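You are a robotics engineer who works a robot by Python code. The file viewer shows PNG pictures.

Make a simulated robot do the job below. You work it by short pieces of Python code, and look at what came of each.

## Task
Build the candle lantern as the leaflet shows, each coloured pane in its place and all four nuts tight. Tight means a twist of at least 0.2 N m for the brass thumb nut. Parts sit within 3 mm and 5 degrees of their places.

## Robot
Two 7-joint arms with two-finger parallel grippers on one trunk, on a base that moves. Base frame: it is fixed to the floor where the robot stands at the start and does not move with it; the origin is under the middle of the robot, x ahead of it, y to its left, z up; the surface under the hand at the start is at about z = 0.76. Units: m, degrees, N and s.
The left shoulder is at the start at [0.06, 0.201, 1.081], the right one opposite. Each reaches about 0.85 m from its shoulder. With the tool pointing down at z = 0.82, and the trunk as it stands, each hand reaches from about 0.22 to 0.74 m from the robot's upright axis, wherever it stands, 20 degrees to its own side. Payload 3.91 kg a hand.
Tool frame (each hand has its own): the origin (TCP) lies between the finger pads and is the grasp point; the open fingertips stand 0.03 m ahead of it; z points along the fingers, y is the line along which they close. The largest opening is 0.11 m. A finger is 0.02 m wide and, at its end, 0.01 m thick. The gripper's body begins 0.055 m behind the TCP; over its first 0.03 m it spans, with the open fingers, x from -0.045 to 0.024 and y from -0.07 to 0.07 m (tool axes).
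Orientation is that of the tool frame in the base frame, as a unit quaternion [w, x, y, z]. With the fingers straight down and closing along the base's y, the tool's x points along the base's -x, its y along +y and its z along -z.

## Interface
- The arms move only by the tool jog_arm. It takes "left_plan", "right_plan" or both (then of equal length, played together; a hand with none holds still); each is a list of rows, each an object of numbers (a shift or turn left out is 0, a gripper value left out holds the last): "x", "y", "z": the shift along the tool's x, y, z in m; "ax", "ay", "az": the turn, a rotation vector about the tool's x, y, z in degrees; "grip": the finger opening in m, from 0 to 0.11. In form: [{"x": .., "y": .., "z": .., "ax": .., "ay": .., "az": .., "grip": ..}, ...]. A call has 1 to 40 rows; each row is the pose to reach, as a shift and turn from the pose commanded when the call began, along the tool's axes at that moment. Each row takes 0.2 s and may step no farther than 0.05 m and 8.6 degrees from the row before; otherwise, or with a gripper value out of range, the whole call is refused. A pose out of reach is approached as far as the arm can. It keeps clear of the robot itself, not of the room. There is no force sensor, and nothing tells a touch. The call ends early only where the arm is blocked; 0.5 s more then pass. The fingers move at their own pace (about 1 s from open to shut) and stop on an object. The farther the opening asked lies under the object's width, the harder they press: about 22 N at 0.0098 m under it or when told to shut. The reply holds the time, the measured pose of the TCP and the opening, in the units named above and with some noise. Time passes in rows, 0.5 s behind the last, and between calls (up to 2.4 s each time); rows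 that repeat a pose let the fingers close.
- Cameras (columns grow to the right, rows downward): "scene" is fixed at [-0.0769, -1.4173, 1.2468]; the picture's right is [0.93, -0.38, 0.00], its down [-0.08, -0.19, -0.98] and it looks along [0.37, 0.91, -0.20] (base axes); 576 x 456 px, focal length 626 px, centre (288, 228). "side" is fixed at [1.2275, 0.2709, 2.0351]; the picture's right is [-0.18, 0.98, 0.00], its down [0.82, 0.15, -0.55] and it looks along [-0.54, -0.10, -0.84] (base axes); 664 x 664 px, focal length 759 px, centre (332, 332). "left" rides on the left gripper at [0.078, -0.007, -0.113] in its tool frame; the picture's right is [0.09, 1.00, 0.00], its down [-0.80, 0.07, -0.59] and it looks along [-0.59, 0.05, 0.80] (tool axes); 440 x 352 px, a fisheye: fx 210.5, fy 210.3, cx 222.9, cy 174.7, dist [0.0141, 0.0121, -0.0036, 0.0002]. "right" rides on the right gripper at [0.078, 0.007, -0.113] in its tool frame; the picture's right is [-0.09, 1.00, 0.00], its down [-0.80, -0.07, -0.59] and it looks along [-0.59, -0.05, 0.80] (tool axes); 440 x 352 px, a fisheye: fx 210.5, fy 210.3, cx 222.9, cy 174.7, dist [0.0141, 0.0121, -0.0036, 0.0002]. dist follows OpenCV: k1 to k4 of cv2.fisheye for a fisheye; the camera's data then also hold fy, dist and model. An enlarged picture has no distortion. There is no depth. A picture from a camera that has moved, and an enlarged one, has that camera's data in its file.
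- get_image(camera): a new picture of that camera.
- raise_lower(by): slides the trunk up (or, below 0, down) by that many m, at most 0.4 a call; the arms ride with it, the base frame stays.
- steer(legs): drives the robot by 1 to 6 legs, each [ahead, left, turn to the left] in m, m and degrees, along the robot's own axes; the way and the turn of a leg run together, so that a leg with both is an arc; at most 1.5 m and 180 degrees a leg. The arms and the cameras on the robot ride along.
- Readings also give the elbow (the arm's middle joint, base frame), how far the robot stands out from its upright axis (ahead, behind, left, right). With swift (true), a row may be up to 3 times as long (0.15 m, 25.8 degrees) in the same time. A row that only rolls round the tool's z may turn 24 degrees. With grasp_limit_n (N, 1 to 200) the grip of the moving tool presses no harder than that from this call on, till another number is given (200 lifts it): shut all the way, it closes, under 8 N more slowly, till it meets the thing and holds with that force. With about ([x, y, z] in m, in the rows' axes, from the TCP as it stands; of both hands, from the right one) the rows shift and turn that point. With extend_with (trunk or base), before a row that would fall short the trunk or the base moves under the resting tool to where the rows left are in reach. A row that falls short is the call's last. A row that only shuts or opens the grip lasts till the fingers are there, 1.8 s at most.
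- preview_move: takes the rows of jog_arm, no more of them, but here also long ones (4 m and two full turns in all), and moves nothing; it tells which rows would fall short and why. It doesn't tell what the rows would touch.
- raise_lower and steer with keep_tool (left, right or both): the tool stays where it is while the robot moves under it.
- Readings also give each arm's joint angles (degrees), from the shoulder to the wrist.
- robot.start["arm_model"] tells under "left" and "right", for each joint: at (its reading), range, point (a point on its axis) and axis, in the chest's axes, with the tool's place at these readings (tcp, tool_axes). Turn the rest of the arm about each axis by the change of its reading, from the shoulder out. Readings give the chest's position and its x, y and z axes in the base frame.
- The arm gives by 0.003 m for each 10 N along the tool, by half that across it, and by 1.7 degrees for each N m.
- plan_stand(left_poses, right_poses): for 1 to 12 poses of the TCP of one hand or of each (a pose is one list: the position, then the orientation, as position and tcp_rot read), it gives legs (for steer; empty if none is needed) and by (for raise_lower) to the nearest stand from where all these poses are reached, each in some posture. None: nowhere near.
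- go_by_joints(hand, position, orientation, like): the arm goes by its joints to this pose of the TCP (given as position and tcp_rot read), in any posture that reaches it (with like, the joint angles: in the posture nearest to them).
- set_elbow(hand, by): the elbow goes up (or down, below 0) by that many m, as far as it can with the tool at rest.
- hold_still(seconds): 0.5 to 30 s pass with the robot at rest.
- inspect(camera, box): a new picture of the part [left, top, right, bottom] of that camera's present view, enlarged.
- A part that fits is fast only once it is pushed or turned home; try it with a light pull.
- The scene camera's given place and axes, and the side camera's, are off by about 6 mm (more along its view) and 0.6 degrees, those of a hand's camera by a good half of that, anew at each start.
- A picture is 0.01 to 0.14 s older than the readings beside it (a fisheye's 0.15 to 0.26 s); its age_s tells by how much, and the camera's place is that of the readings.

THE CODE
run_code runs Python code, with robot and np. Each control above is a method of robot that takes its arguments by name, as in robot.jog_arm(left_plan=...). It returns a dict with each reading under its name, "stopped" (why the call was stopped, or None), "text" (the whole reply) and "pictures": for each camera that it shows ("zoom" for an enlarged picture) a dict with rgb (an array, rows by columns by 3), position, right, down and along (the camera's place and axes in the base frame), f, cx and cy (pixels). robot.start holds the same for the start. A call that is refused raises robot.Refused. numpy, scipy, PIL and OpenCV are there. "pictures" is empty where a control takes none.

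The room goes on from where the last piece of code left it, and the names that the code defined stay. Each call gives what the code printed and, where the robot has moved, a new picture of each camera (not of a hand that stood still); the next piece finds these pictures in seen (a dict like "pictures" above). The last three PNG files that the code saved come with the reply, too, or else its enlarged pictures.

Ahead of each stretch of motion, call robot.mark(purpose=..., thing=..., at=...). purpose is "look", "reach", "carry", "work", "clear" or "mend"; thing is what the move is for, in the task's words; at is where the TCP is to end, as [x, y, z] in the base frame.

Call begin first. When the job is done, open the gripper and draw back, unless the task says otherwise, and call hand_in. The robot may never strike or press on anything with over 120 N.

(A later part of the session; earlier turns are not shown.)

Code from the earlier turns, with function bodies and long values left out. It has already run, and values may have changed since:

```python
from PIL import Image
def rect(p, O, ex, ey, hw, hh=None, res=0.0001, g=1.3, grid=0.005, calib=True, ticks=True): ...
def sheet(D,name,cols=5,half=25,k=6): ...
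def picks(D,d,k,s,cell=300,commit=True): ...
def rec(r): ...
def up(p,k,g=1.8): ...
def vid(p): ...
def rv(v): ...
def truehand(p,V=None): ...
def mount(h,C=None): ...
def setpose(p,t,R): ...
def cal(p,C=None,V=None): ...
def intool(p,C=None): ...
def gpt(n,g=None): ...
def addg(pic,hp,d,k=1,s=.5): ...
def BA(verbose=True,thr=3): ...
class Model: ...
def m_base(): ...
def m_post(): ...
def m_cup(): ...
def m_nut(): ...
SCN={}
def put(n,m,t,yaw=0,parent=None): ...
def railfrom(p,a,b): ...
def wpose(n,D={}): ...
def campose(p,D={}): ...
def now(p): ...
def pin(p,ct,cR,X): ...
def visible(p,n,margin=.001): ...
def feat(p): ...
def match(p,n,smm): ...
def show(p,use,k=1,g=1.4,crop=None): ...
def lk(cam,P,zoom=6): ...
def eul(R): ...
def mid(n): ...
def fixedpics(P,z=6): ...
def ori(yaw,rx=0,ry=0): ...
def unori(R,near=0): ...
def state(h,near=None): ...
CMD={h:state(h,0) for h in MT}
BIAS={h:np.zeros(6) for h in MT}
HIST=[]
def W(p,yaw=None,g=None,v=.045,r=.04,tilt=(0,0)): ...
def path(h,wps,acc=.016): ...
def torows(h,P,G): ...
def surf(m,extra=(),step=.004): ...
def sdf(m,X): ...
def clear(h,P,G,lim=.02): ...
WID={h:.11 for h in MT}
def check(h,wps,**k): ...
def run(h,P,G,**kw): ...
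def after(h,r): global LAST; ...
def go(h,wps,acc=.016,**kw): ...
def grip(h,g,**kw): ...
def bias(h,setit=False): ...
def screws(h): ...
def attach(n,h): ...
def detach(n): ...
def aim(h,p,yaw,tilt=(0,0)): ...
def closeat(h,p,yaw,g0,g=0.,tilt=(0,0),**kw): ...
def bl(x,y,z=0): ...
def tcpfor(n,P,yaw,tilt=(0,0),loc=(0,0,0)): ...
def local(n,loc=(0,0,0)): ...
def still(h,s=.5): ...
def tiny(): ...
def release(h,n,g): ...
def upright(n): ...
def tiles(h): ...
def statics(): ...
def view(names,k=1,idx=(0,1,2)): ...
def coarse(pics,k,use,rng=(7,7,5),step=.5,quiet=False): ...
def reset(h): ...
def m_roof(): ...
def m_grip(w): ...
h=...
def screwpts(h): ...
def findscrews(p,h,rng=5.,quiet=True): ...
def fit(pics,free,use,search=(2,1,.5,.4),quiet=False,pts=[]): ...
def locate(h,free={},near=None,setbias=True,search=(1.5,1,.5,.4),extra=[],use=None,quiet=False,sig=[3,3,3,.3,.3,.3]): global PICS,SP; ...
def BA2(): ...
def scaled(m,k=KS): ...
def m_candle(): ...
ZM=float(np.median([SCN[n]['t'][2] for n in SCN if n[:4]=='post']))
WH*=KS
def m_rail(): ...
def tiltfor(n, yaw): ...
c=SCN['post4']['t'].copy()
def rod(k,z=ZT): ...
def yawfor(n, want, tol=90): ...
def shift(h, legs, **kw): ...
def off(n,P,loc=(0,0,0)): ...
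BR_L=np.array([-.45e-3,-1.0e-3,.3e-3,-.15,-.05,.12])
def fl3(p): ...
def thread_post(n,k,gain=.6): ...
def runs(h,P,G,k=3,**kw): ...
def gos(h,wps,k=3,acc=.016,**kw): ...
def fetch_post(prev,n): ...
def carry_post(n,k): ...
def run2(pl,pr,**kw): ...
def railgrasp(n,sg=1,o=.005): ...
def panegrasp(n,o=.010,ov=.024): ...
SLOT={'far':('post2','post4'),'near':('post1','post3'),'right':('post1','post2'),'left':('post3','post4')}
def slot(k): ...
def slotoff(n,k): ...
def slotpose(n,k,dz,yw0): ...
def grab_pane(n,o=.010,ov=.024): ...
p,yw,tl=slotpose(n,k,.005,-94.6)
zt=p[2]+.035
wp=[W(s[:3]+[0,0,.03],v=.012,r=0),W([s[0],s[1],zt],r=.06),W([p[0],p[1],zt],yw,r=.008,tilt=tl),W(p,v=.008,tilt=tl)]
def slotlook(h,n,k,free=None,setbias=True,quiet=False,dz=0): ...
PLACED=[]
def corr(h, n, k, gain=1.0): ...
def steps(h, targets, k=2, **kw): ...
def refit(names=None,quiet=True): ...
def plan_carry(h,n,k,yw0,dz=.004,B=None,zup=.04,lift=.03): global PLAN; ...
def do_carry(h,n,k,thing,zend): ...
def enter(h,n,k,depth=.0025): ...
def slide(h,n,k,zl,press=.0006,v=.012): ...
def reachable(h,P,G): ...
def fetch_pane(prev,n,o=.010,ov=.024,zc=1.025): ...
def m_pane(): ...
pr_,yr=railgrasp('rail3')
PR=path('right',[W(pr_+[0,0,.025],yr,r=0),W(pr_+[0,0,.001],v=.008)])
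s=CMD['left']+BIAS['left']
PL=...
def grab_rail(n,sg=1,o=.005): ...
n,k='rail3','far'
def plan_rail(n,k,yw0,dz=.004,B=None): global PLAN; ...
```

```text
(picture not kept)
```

```python
def square(n):
    R=SCN[n]['R']; x=np.array([0,np.sign(R[1,0]),0.]); y=R[:,1]-x*(R[:,1]@x); y/=np.linalg.norm(y); SCN[n]['R']=np.c_[x,y,np.cross(x,y)]
square(n); plan_rail(n,k,85.4)
P,G,p=PLAN; robot.mark(purpose='carry',thing='rail',at=fl3([p[0],p[1],.895])); runs('right',P,G)
slotlook('right',n,k,free=[.7,.15,.4,.2,.4,.3]); print(SCN[n]['t'],eul(SCN[n]['R'])); view([n]+list(SLOT[k]),idx=(6,1,2))
```

```text
24 hand-mat:4.2@0 rail3-mat:1.6@0 rail3-base:4.9@23 rail3-post2:4.0@23 rail3-post4:4.1@23
t 199.9 right aim [ 0.6859  0.4275  0.9817 85.7988 -0.1454  0.0107] read-aim [ 1.9  0.5 -1.3  0.4 -0.1  0.1] w 0.0112 q [-11.2, 61.1, 13.9, 59.8, -33.2, 70.5, -43.6] trunk 0.031
 coarse right [-0.5 -1.  -0.5] score 59.8 next 48.4
 fit right [ 0.18  0.63 -0.17 -0.14 -0.01  0.36] sd [0.04 0.05 0.09 0.02 0.02 0.02]
 fit rail3 [ 0.49 -0.08 -0.59  0.02  0.24  0.07] sd [0.07 0.04 0.13 0.18 0.17 0.05]
 fit post2 [ 0.08 -0.12  0.02  0.   -0.01  0.61] sd [0.06 0.05 0.07 0.02 0.02 0.12]
 fit post4 [ 0.05 -0.01  0.04  0.    0.   -0.07] sd [0.06 0.05 0.07 0.02 0.02 0.14]
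   right/base:307,0.24 right/rail3:153,0.11 right/post4:27,0.20 right/R1:113,0.29 side/rail3:81,0.16 side/post2:215,0.07 side/post4:185,0.04 scene/rail3:46,0.16 scene/post2:142,0.20 scene/post4:140,0.13 right/post1:311,0.19 right/post2:282,0.10 right/post3:226,0.42 right/G1:154,0.17 right/R2:156,0.14
   screws px sc(-0.2,1.0) sc(-0.2,1.0) sc(-0.2,1.4) sc(-0.2,1.4)
  true [ 0.6868  0.4278  0.981  86.1738 -0.2885  0.0139] true-cmd [ 0.43 -0.64 -0.48  0.22 -0.19  0.12]
  rail3 in far: across 1.17 0.60 along -0.07 z 4.09 3.46 lean -0.03
[-0.0058  0.0001  0.0319] [179.9    0.02 -89.93]
at 200 s; pictures: scene, right, side, a.png
```

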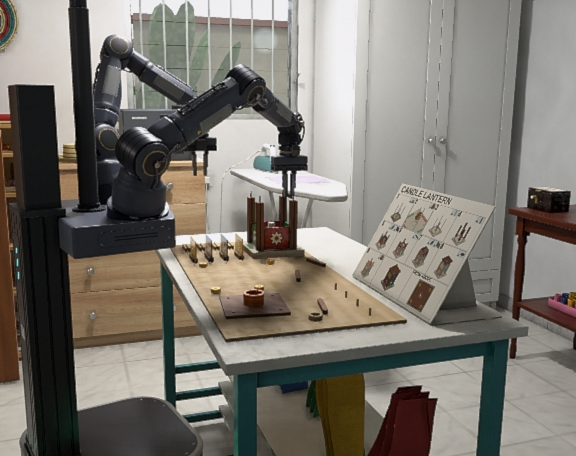

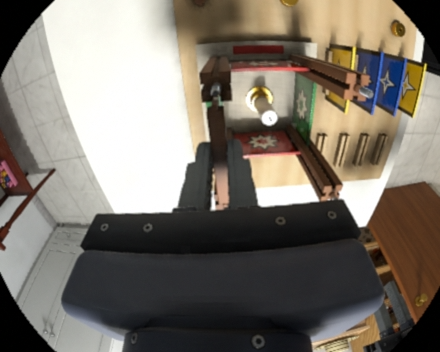

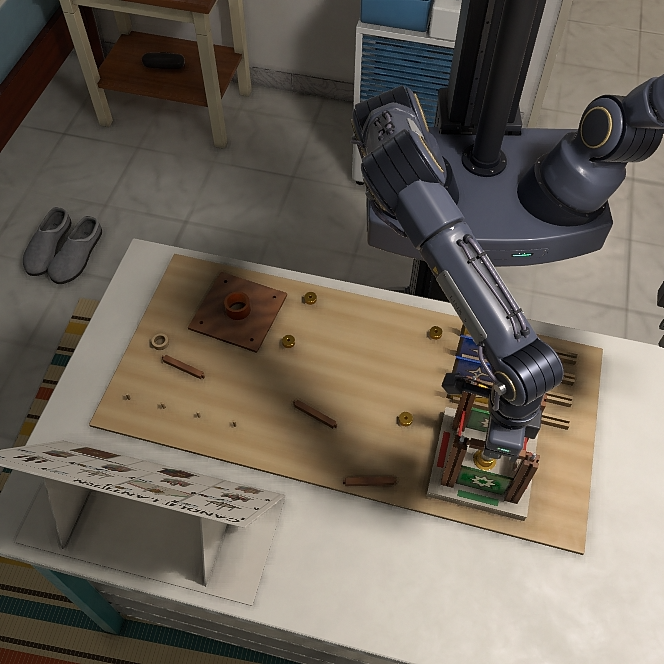

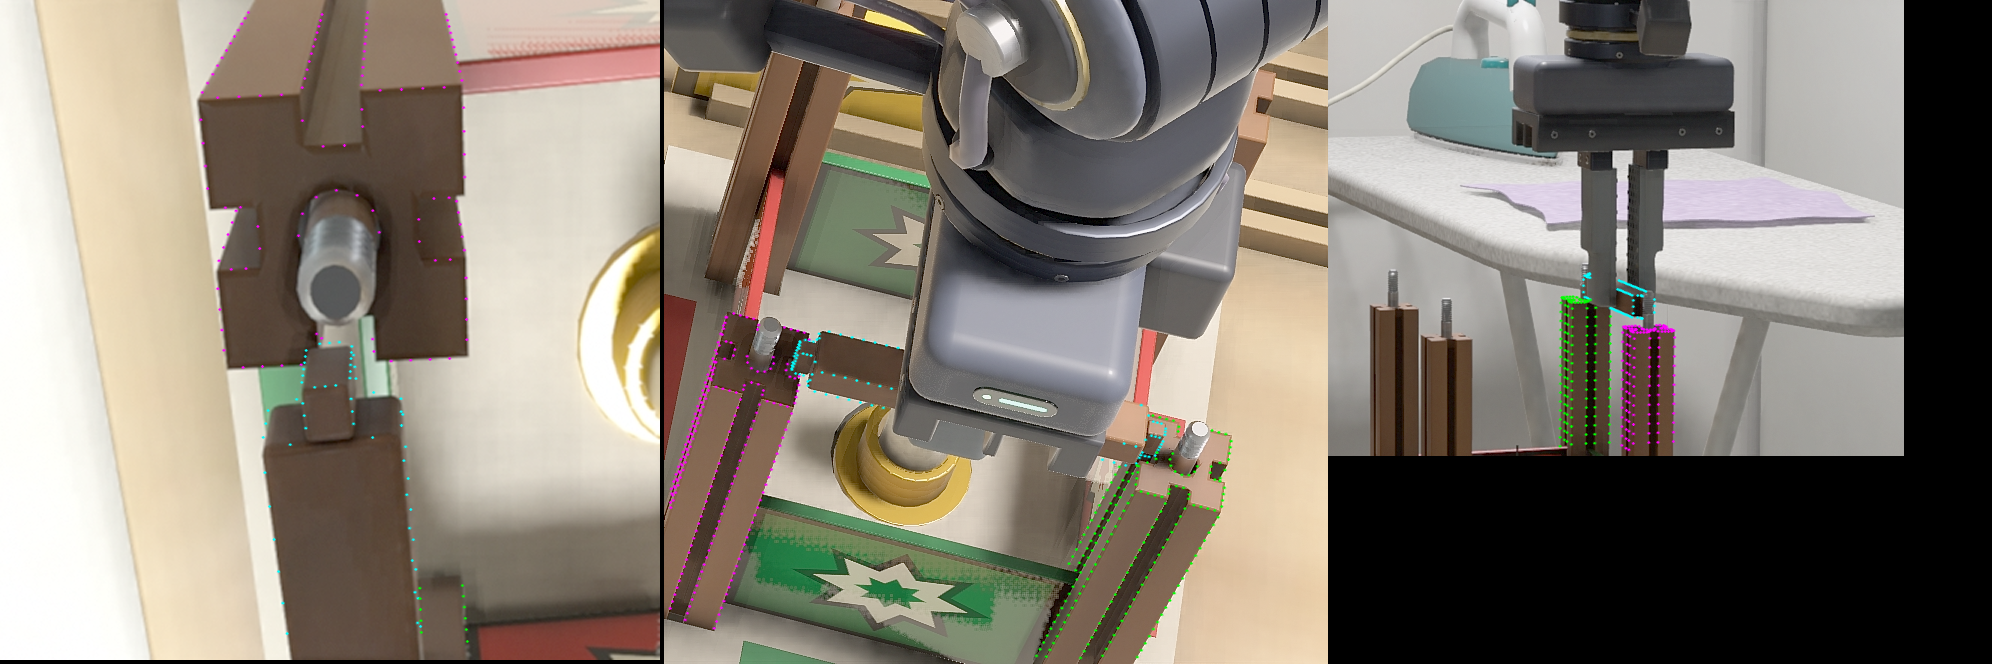

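```python
ok=enter('right',n,k); print(ok); Image.fromarray(show(PICS[6],[n]+list(SLOT[k]),1.2,2)).save('a.png')
```

```text
rail3 in far: across 1.17 0.60 along -0.07 z 4.09 3.46 lean -0.03
t 201.0 right aim [ 0.6862  0.4279  0.9787 85.9467 -0.2885  0.0139] read-aim [-0.7  0.9  0.3 -0.1 -0.2 -0.3] w 0.0112 q [-11.5, 61.0, 13.5, 60.4, -33.5, 69.9, -42.7] trunk 0.031
 coarse right [ 0.5 -1.  -0.5] score 58.6 next 50.1
  true [ 0.6859  0.4278  0.9796 85.6888 -0.5464 -0.3235] true-cmd [ 0.18 -0.76  0.44 -0.03 -0.45 -0.21]
  rail3 in far: across 0.37 0.42 along -0.20 z 2.84 1.90 lean -0.38
t 202.5 right aim [ 0.6858  0.4279  0.9752 85.703  -0.5464 -0.3235] read-aim [ 0.6  0.6 -1.7  0.2  0.   0. ] w 0.0112 q [-11.3, 61.3, 13.4, 60.6, -33.6, 69.3, -42.6] trunk 0.031
 coarse right [-0.5 -0.5  0. ] score 66.3 next 53.4
  true [ 0.6857  0.4273  0.9755 85.6747 -0.5453 -0.2774] true-cmd [ 0.15 -1.34  0.76 -0.06 -0.45 -0.17]
  rail3 in far: across 0.22 0.25 along -0.50 z -1.82 -2.42 lean -0.34
True
at 203 s; pictures: scene, right, side, a.png
```

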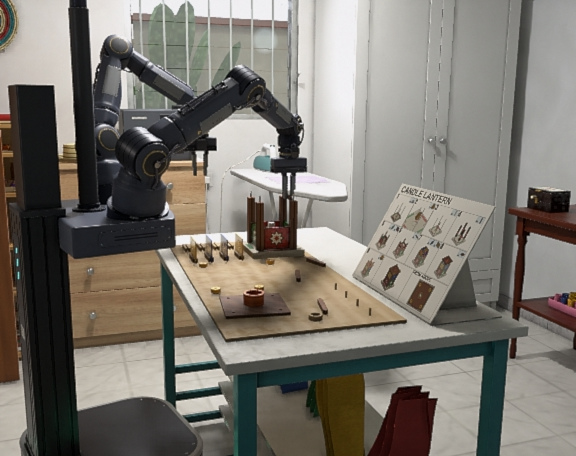

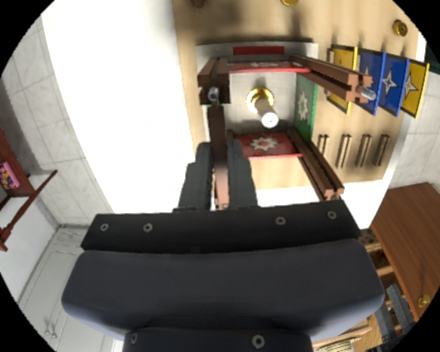

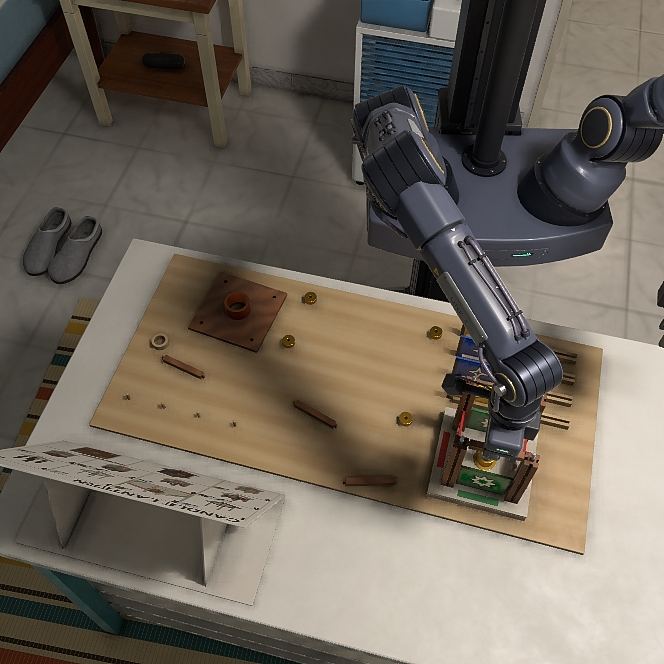

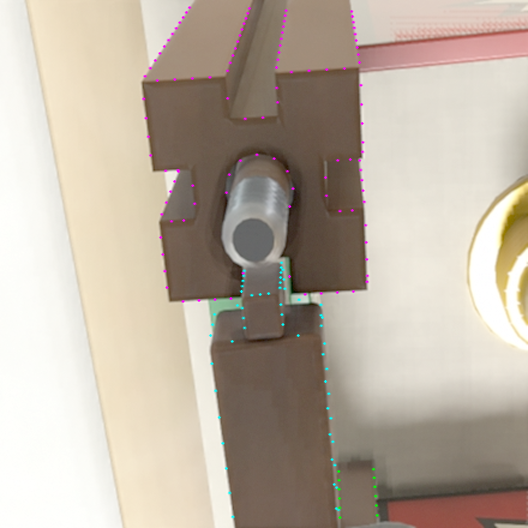

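```python
BR_R=np.array([.8e-3,-.8e-3,1.1e-3,-.1,-.2,0]); BR_L=np.array([0,-.9e-3,.3e-3,0,-.2,.05])
def fetch_rail(prev,n,sg=1,zc=1.025):
    h='right'; s=state(h); robot.mark(purpose='clear',thing='rail',at=fl3([s[0],s[1],zc]))
    release(h,prev,.028); PLACED.append(prev); upright(prev); s=CMD[h]+BR_R; BIAS[h]=BR_R.copy()
    p,yw=railgrasp(n,sg); ym=max(p[1],.27); f=(ym-s[1])/(p[1]-s[1])
    wp=[W([s[0],s[1],.965],s[3],v=.03,r=0,tilt=tuple(s[4:])),W([s[0],s[1],zc],r=.025),W([s[0]+f*(p[0]-s[0]),ym,zc],s[3]+(yw-s[3])*f*.7,r=.06),W(p+[0,0,.10],yw,r=.05),W(p+[0,0,.025],r=0),W(p+[0,0,.0005],v=.008)]
    P,G=path(h,wp); c=clear(h,P,G,.015); print(len(P),c); assert ':-' not in c and reachable(h,P,G)
    robot.mark(purpose='reach',thing='rail',at=fl3(p))
    runs(h,P,G,k=2); locate(h,quiet=True); refit(); grab_rail(n,sg); square(n)
def carry_rail(n,k):
    P,G,p=PLAN; robot.mark(purpose='carry',thing='rail',at=fl3([p[0],p[1],.895])); runs('right',P,G)
    slotlook('right',n,k,free=[.7,.15,.4,.2,.4,.3],quiet=True)
square(n); slide('right',n,k,WH+.0002)
fetch_rail('rail3','rail4'); n,k='rail4','left'; plan_rail(n,k,-4.6); view([n])
```

```text
9 rail3-base:4.6@6 rail3-post2:0.2@0 rail3-post4:0.3@0 rail3-G2:-0.7@8 hand-G2:3.8@8 hand-post4:4.9@8 rail3-R1:8.3@8 rail3-R2:8.8@8
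t 204.6 right aim [ 0.6858  0.428   0.8936 85.6746 -0.1589  0.012 ] read-aim [ 0.5 -0.9 -0.3  0.   0.2 -0. ] w 0.0112 q [-9.1, 68.4, 11.5, 61.7, -35.0, 60.7, -42.0] trunk 0.031
 coarse right [-0.5 -1.5  0. ] score 43.9 next 32.9
  true [ 0.686   0.4264  0.8947 85.6321  0.0051 -0.0039] true-cmd [ 0.36 -2.42  1.55 -0.08 -0.29 -0.23]
  rail3 in far: across 0.42 0.48 along -1.11 z -83.04 -82.69 lean 0.00
   rail3 (array([55.72, -0.83, 70.02]), array([0.22, 0.  , 0.19]))
t 205.4 right aim [ 0.6858  0.428   0.8936 85.6746 -0.1589  0.012 ] read-aim [ 0.7 -1.3 -0.8  0.   0.5  0.1] w 0.0278 q [-9.0, 68.4, 11.6, 61.8, -35.0, 60.3, -42.0] trunk 0.031
24 hand-base:12.4@0 hand-post4:7.3@0 hand-G2:12.5@0 hand-rail3:7.8@0 hand-rail4:8.1@22 hand-mat:3.0@23
t 211.4 right aim [ 0.5372 -0.1472  0.8023 73.81    0.      0.    ] read-aim [-1.5  0.5 -1.8 -0.1  0.1  0.1] w 0.0278 q [57.6, 48.8, 6.3, 80.7, -27.4, 37.2, -98.3] trunk 0.031
 coarse right [-0.5 -1.   2. ] score 17.3 next 11.6
  true [ 0.5367 -0.1486  0.8032 73.6593  1.009  -0.3445] true-cmd [ 0.31 -2.24  2.02 -0.25  0.81 -0.34]
  post1 [-55.  -55.2 153. ]; post2 [ 55.2 -54.6 152.9]; post3 [-54.6  54.6 152.8]; post4 [ 55.1  55.4 152.9]; G2 [55.2 -0.  -0. ]; R2 [  0.3 -54.3   0.5]; R1 [ 1.3 55.4  0.8]; G1 [-54.4  -0.8   0.2]; rail3 [55.6 -0.7 69.8]
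offset [ 1.5222  0.0665 -1.4216]
t 212.8 right aim [ 0.5372 -0.1472  0.8018 73.81    0.      0.    ] read-aim [ 0.4  0.9 -1.2  0.3 -0.9  0.3] w 0.011 q [56.3, 48.8, 5.1, 81.2, -28.4, 36.6, -96.9] trunk 0.031
 coarse right [-0.5 -1.  -0.5] score 12.5 next 7.1
  true [ 0.538  -0.146   0.8012 73.9897 -0.6005  0.1661] true-cmd [ 1.08 -1.04  1.43 -0.07  0.21 -0.18]
in hand [-0.004   0.0002  0.0313] [-179.64   -0.17  -90.19] 0.011
25 hand-mat:3.3@0 rail4-mat:1.5@0 rail4-base:4.8@24 rail4-post3:4.0@24 rail4-post4:4.0@24
at 213 s; pictures: scene, right, side, a.png
```

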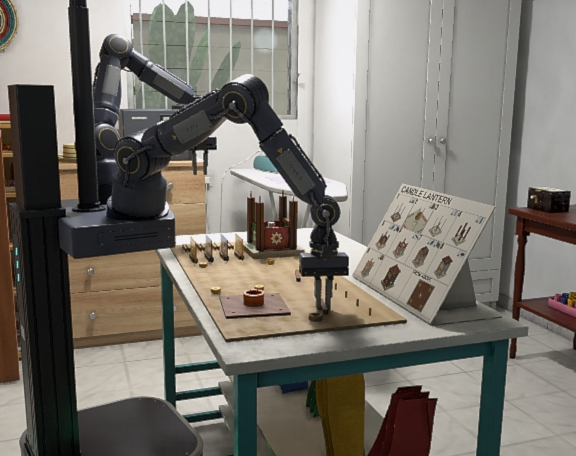

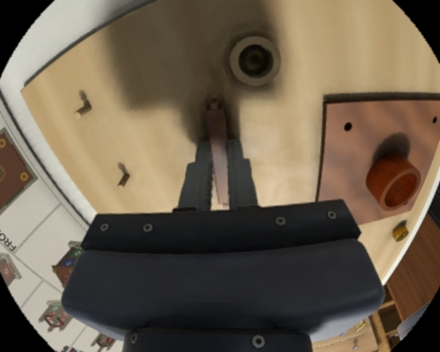

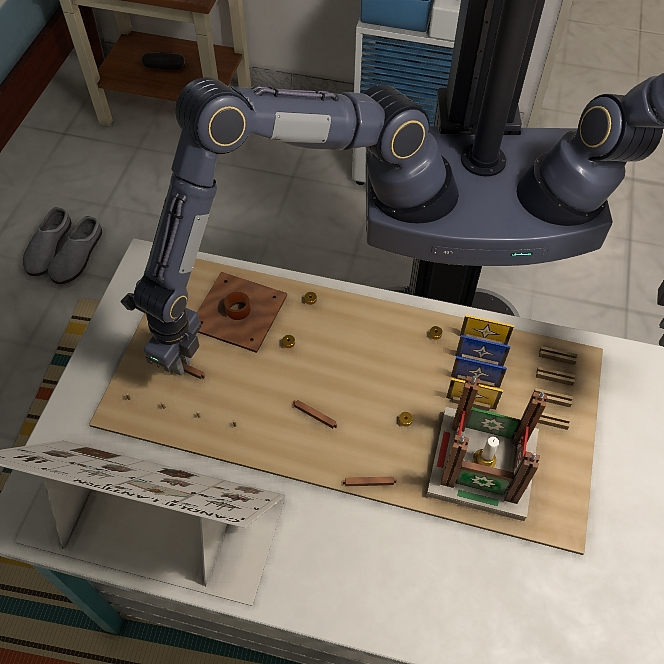

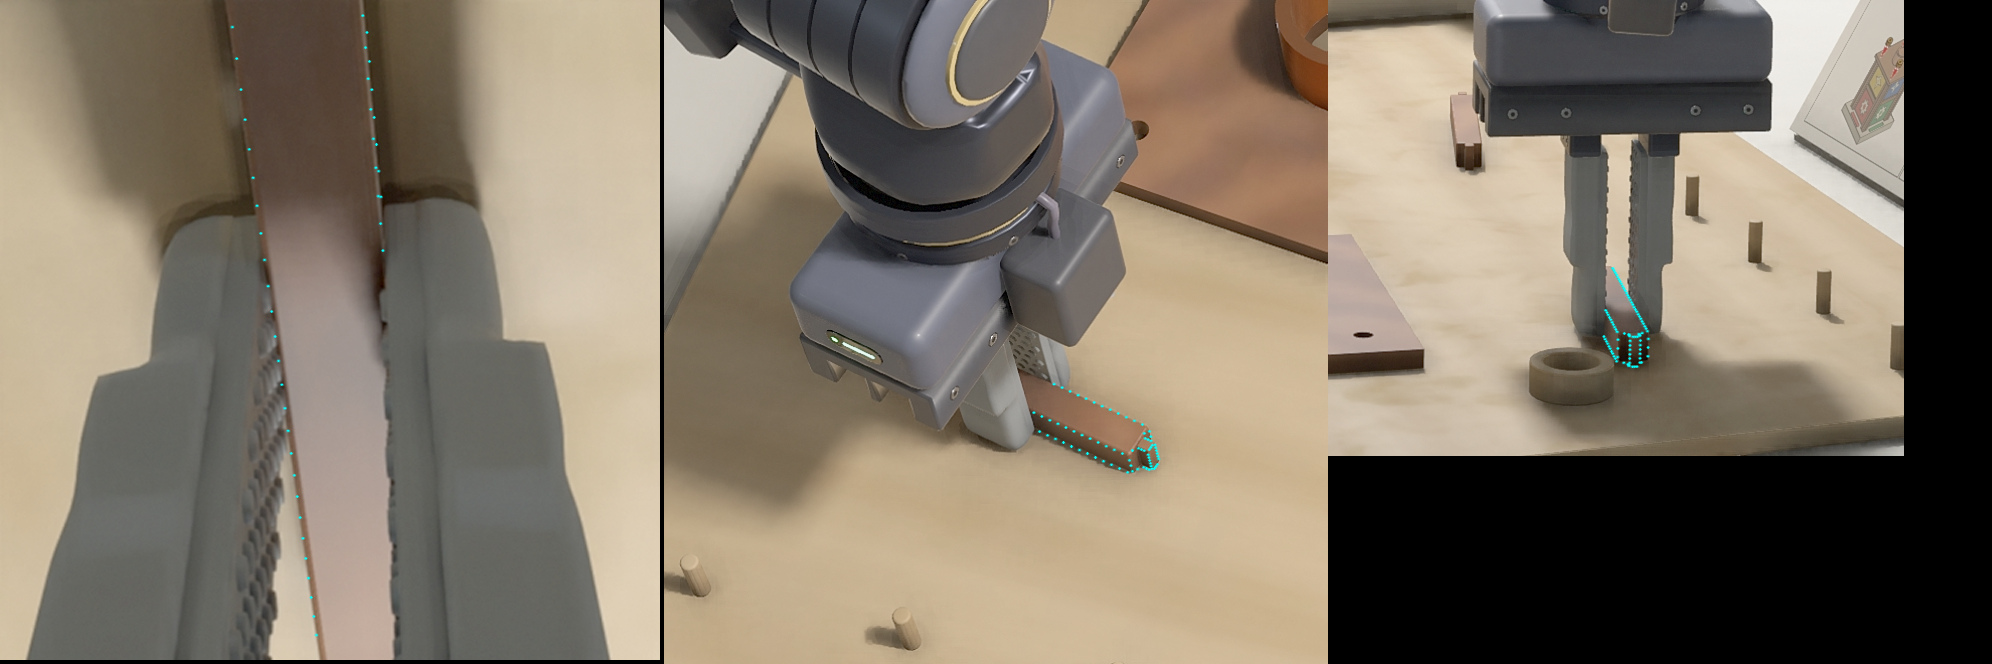

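```python
_after=after
def after(h,r):
    _after(h,r); s=CMD[h]+BIAS[h]; rd=HIST[-1]['rd']; o=.5*(s[3:]+rd[3:]+[0,0,.12])
    SCN[h]['R']=ori(*o)
_locate=locate
def locate(h,*a,**kw):
    if 'sig' not in kw and np.linalg.norm((wpose(h)[0]-bl(0,0))[:2])>.2: kw['sig']=[3,3,3,.07,.07,.15]
    return _locate(h,*a,**kw)
carry_rail(n,k); ok=enter('right',n,k); print(ok); view([n]+list(SLOT[k]),idx=(6,1,2))
```

```text
t 219.2 right aim [ 0.6319  0.4926  0.9805 -4.0646  0.0252  0.3547] read-aim [ 1.1 -0.8 -1.1 -0.2 -0.  -0. ] w 0.011 q [-25.5, 60.7, 0.5, 64.8, -20.0, 64.9, 49.8] trunk 0.031
  true [ 0.6324  0.4925  0.9783 -4.1205  0.0882  0.3812] true-cmd [ 0.52 -1.08 -1.91 -0.06 -0.14  0.08]
  rail4 in left: across 0.05 0.19 along 1.00 z 2.84 2.96 lean 0.01
  rail4 in left: across 0.05 0.19 along 1.00 z 2.84 2.96 lean 0.01
t 220.3 right aim [ 0.6317  0.4926  0.9767 -4.0653  0.0882  0.3812] read-aim [ 1.4 -0.7  2.4 -0.2 -0.1 -0. ] w 0.011 q [-25.5, 60.8, 0.5, 64.7, -20.0, 65.0, 49.7] trunk 0.031
  true [ 0.6324  0.4924  0.9788 -4.1435  0.0795  0.5247] true-cmd [ 1.21 -1.23  0.18 -0.13 -0.15  0.22]
  rail4 in left: across 0.11 0.24 along 0.91 z 3.37 3.40 lean -0.01
t 221.8 right aim [ 0.632   0.4925  0.9729 -4.1048  0.0795  0.5247] read-aim [-0.8  0.1 -1.2 -0.1 -0.1 -0.2] w 0.011 q [-25.4, 61.1, 0.4, 65.4, -20.1, 64.0, 50.0] trunk 0.031
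  true [ 0.6306  0.4927  0.9727 -4.1757  0.1174  0.5683] true-cmd [-0.19 -1.04 -0.08 -0.21 -0.11  0.26]
  rail4 in left: across -0.07 0.10 along -0.99 z -3.22 -2.64 lean 0.02
True
at 222 s; pictures: scene, right, side, a.png
```

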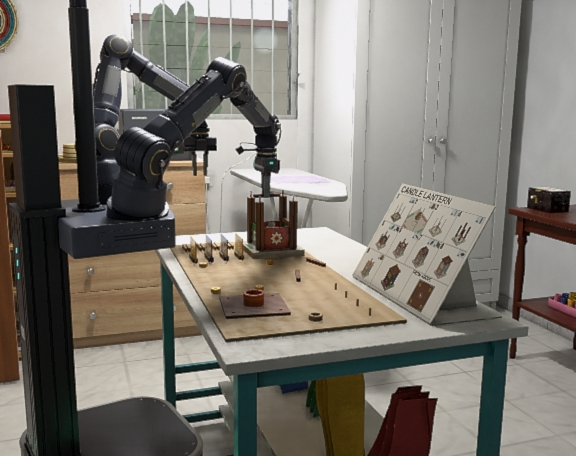

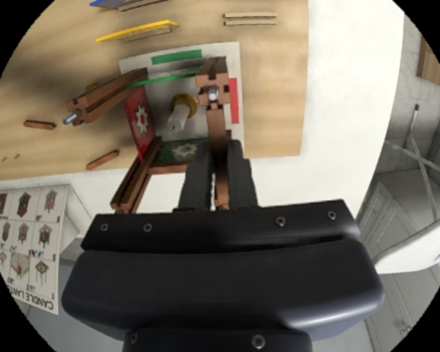

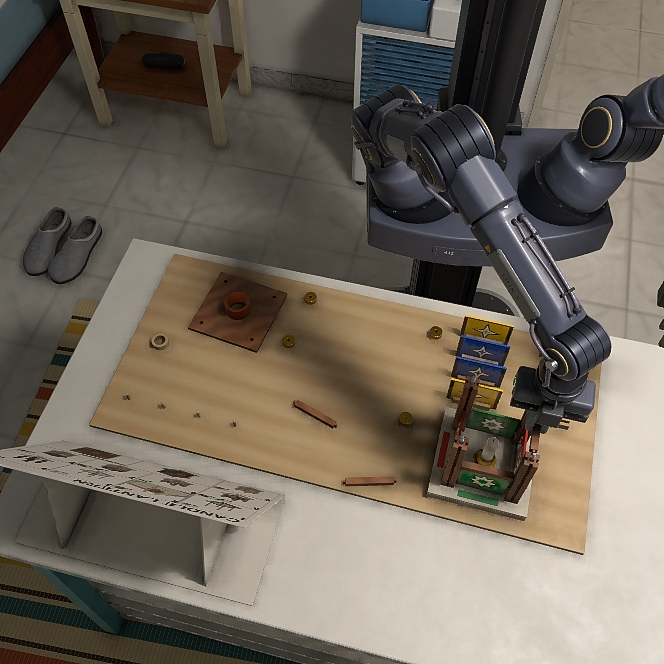

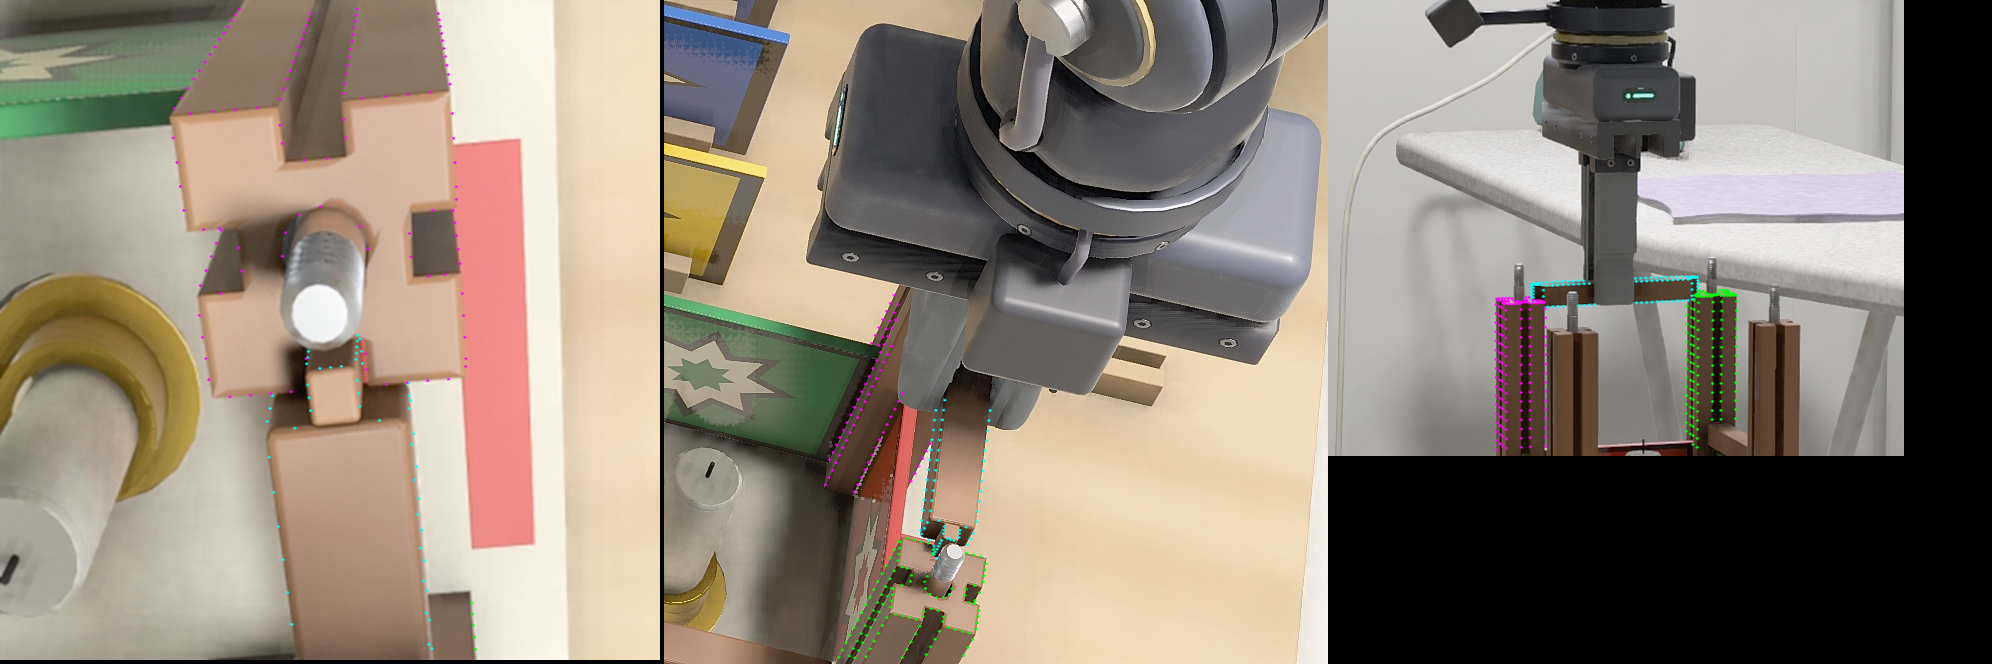

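```python
square(n); slide('right',n,k,WH+.0003)
fetch_rail('rail4','rail2'); n,k='rail2','right'; plan_rail(n,k,-4.6); Image.fromarray(show(PICS[4],[n],1)).save('a.png')
```

```text
9 rail4-base:3.7@6 rail4-post3:0.4@6 rail4-post4:-0.3@8 rail4-rail3:8.6@7 hand-base:8.8@7 rail4-R1:-0.8@8 hand-post4:0.8@8 hand-R1:3.0@8 rail4-G2:8.4@8 rail4-G1:9.0@8
t 223.9 right aim [ 0.6328  0.4925  0.8923 -4.0231  0.0649  0.9233] read-aim [-0.4  0.6  0.2  0.4  0.1 -0.1] w 0.011 q [-23.2, 69.1, -0.7, 65.3, -20.7, 56.0, 49.7] trunk 0.031
 coarse right [-1.   0.   0.5] score 41.4 next 31.4
  true [ 0.6319  0.4932  0.8926 -3.7995  0.0962  1.0744] true-cmd [ 0.29 -0.56  0.53  0.09 -0.11  0.37]
  rail4 in left: across 0.08 -0.53 along 0.22 z -82.90 -83.13 lean 0.03
   rail4 (array([ 0.53, 55.53, 69.84]), array([ -0.14,   0.03, -89.17]))
t 224.7 right aim [ 0.6328  0.4925  0.8923 -4.0231  0.0649  0.9233] read-aim [ 0.6  1.7 -1.8  0.4 -0.  -0.1] w 0.0279 q [-23.3, 69.4, -0.8, 65.2, -20.8, 55.9, 49.8] trunk 0.031
21 hand-base:9.4@0 hand-post4:4.2@0 hand-R1:12.2@0 hand-rail4:7.7@0 hand-rail2:8.1@19 hand-mat:3.0@20
t 229.4 right aim [ 0.5885  0.1209  0.8023 68.77    0.      0.    ] read-aim [-1.3  0.2 -1.4  0.   0.3 -0.1] w 0.0279 q [23.9, 51.8, 2.0, 98.8, -44.4, 28.7, -42.7] trunk 0.031
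 coarse right [ 0.   0.  -0.5] score 9.4 next 9.3
  true [ 0.5872  0.1198  0.8018 68.7735  0.1549  0.0286] true-cmd [-0.52 -1.86  0.62 -0.1  -0.05  0.03]
  post1 [-55.  -55.2 153. ]; post2 [ 55.2 -54.6 152.9]; post3 [-54.7  54.8 152.8]; post4 [ 55.   55.3 152.8]; G2 [55.2 -0.  -0. ]; R2 [  0.4 -54.3   0.6]; R1 [ 1.3 55.4  0.8]; G1 [-54.4  -0.8   0.2]; rail3 [55.5 -0.7 69.9]; rail4 [ 0.8 55.6 69.8]
offset [ 1.4626  0.844  -0.0151]
t 230.7 right aim [ 0.5885  0.1209  0.8018 68.77    0.      0.    ] read-aim [-0.2  2.6 -0.8 -0.1  0.1  0.1] w 0.0111 q [23.6, 52.0, 2.0, 98.4, -44.3, 29.1, -42.5] trunk 0.031
 coarse right [ 0.   0.  -1.5] score 5.5 next 5.4
  true [ 0.5889  0.1211  0.8021 68.7718  0.0473  0.1071] true-cmd [-0.16 -1.63  0.88 -0.09  0.    0.14]
in hand [-0.0046  0.0001  0.0325] [179.85  -0.14 -89.96] 0.0111
19 hand-mat:4.8@0 rail2-mat:2.1@0 rail2-base:5.0@18 rail2-post1:4.0@18 rail2-post2:4.1@18
at 231 s; pictures: scene, right, side, a.png
```

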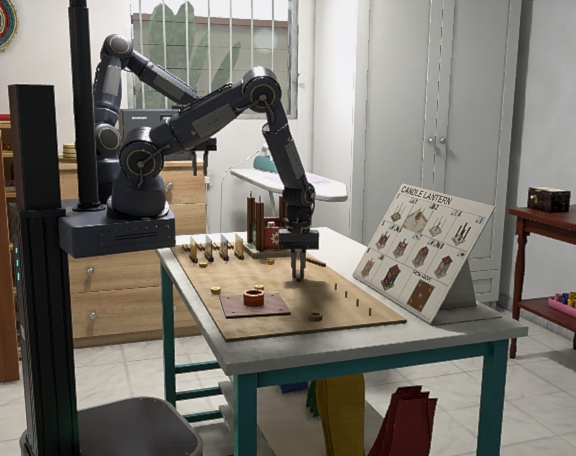

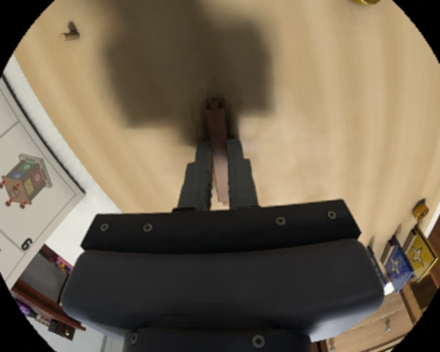

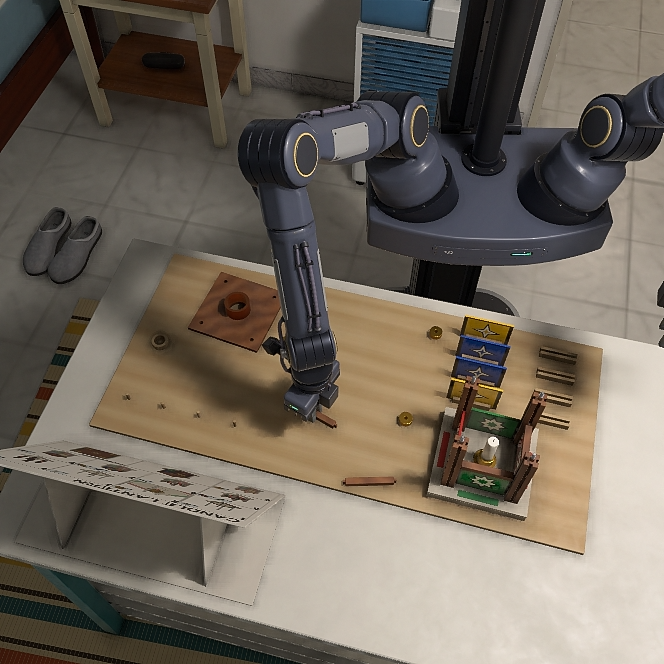

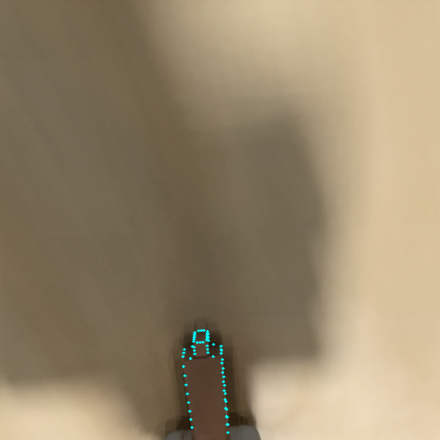

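```python
carry_rail(n,k); ok=enter('right',n,k); print(ok); Image.fromarray(show(PICS[6],[n]+list(SLOT[k]),1.2,1.8)).save('a.png')
```

```text
t 235.2 right aim [ 0.622   0.3833  0.9818 -3.8595 -0.0098 -0.1456] read-aim [ 0.7  0.2 -2.1  0.1  0.3 -0.1] w 0.0111 q [-17.0, 47.8, -0.5, 83.5, -22.5, 56.3, 43.7] trunk 0.031
  true [ 0.6218  0.3834  0.9811 -3.6463  0.2904  0.0376] true-cmd [-0.15 -0.82 -0.38  0.21  0.1   0.23]
  rail2 in right: across -0.19 -0.48 along -0.62 z 3.97 4.00 lean 0.18
  rail2 in right: across -0.19 -0.48 along -0.62 z 3.97 4.00 lean 0.18
t 236.7 right aim [ 0.6221  0.3832  0.9746 -3.7372  0.2904  0.0376] read-aim [ 2.7 -1.   0.7 -0.   0.  -0.3] w 0.0111 q [-16.7, 48.4, -0.6, 83.6, -22.6, 55.6, 43.6] trunk 0.031
  true [ 0.6228  0.3828  0.9753 -3.6545  0.3197  0.0223] true-cmd [ 0.5  -1.25  0.26  0.3   0.13  0.22]
  rail2 in right: across 0.37 -0.05 along 0.42 z -1.96 -1.78 lean 0.21
True
at 237 s; pictures: scene, right, side, a.png
```

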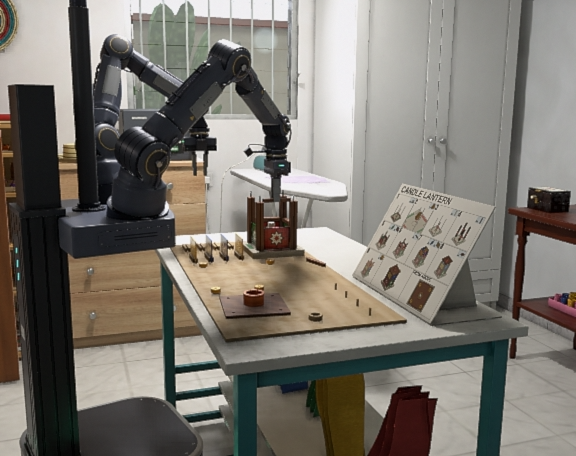

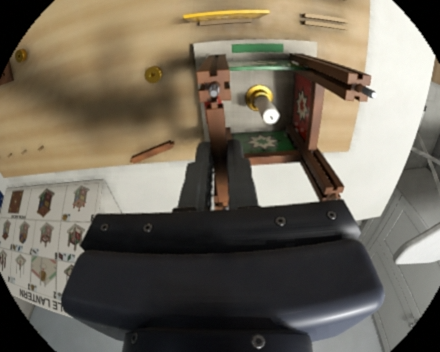

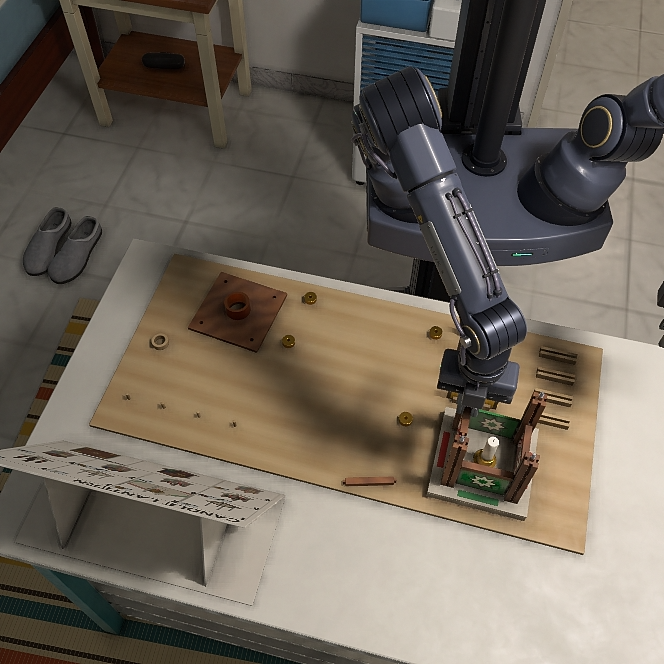

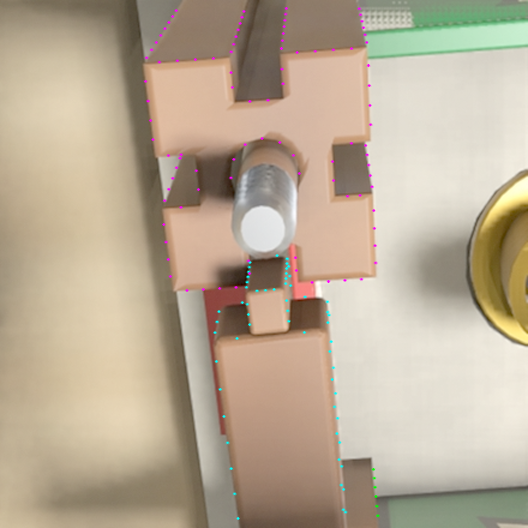

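```python
square(n); slide('right',n,k,WH+.0003)
def railgrasp(n,sg=1,o=.009):
    t,R=wpose(n); yw=eul(R)[2]+90*sg; return t+ori(yw)[:,0]*.009+[0,0,ZM-t[2]+.0325],yw
h='right'; s=state(h); robot.mark(purpose='clear',thing='rail',at=fl3([s[0],s[1],1.025]))
release(h,'rail2',.028); PLACED.append('rail2'); upright('rail2'); s=CMD[h]+BR_R; BIAS[h]=BR_R.copy(); n,k='rail1','near'
p,yw=railgrasp(n)
wp=[W([s[0],s[1],.965],s[3],v=.03,r=0,tilt=tuple(s[4:])),W([s[0],s[1],1.025],r=.025),W([p[0],p[1],1.02],yw-45,r=.06),W(p+[0,0,.04],yw,r=0),W(p+[0,0,.0005],v=.008)]
P,G=path(h,wp); c=clear(h,P,G,.025); print(len(P),c); assert ':-' not in c and reachable(h,P,G)
robot.mark(purpose='reach',thing='rail',at=fl3(p))
runs(h,P,G,k=2); locate(h,quiet=True); refit(); grab_rail(n); square(n)
p,yw,tl=slotpose(n,k,.004,85.4); BIAS[h]=BR_L.copy(); s=CMD[h]+BR_L; zt=p[2]+.04
wp=[W(s[:3]+[0,0,.05],s[3],v=.03,r=0,tilt=tuple(s[4:])),W([s[0]-.03,s[1]+.01,zt],r=.06),W([p[0],p[1],zt],yw,r=.008,tilt=tl),W(p,v=.008,tilt=tl)]
P,G=path(h,wp); print(len(P),clear(h,P,G,.02),reachable(h,P,G)); PLAN=(P,G,p); Image.fromarray(show(PICS[4],[n],1)).save('a.png')
```

```text
9 rail2-base:4.8@6 rail2-post1:0.3@6 rail2-post2:0.1@0 rail2-rail3:8.4@6 rail2-R2:-1.6@8 hand-post2:3.7@8 hand-R2:3.3@8 rail2-G1:7.6@8 rail2-G2:8.4@8
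t 238.8 right aim [ 0.6219  0.3835  0.8929 -3.9112  0.01    0.1468] read-aim [ 0.3 -0.5  0.4 -0.2  0.2 -0.2] w 0.0111 q [-15.1, 57.2, -2.8, 84.5, -24.0, 45.6, 45.2] trunk 0.031
 coarse right [ 0.  -0.5  2.5] score 43.1 next 37.3
  true [ 0.6226  0.3836  0.8952 -4.051   0.246   0.1759] true-cmd [ 0.52 -0.77  1.9   0.07  0.34  0.26]
  rail2 in right: across -0.16 -0.51 along 0.12 z -80.45 -80.93 lean 0.22
   rail2 (array([  0.35, -54.34,  72.2 ]), array([ -0.29,   0.22, -89.38]))
Traceback (most recent call last):
  File "code78", line 2, in <module>
    square(n); slide('right',n,k,WH+.0003)
               ~~~~~^^^^^^^^^^^^^^^^^^^^^^
  File "code64", line 16, in slide
    assert abs(local(n)[0][2]-zl*1000)<1.5,'not down'
           ^^^^^^^^^^^^^^^^^^^^^^^^^^^^^^^
AssertionError: not down
at 239 s; pictures: scene, right, side, 1024_zoom.png, 1025_zoom.png, 1026_zoom.png
```

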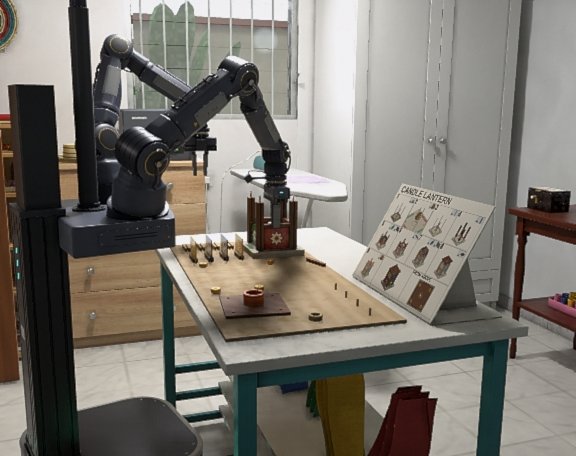

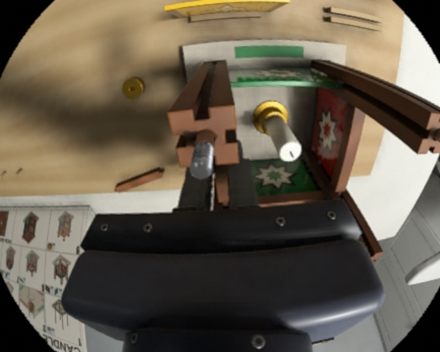

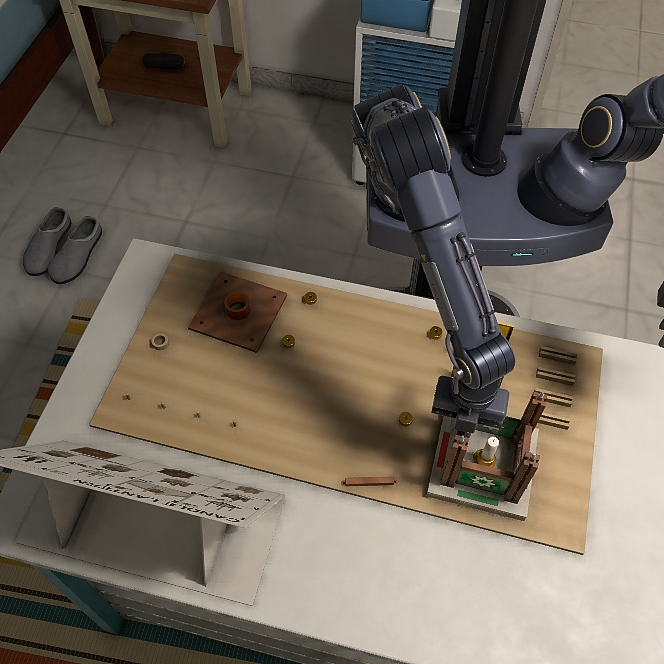

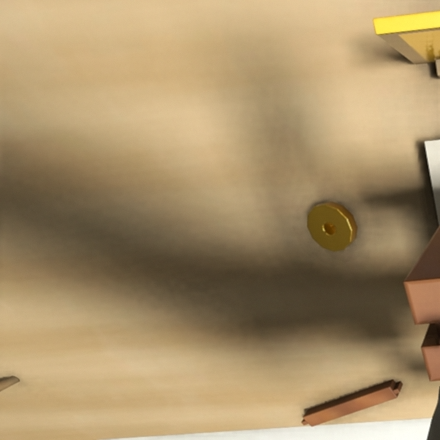

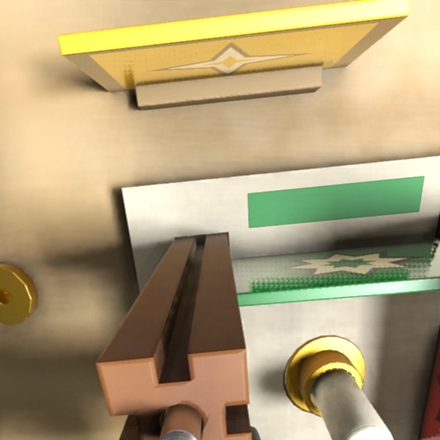

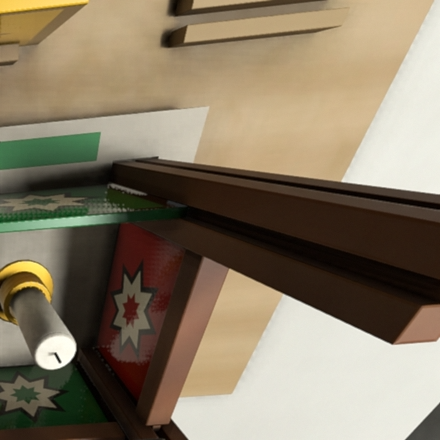

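```python
ps=lk('scene',wpose('rail2')[0],6); t,R=wpose('base')
a=rect(ps,bl(0,-.061,.075),R[:,0],[0,0,-1],.075,.05,res=.0001,g=2.0)
b=rect(ps,bl(0,-.057,.0),R[:,0],[0,0,-1],.075,.012,res=.0001,g=2.0)
Image.fromarray(np.vstack([a,b])).save('a.png')
```

```text
at 239 s; pictures: a.png
```

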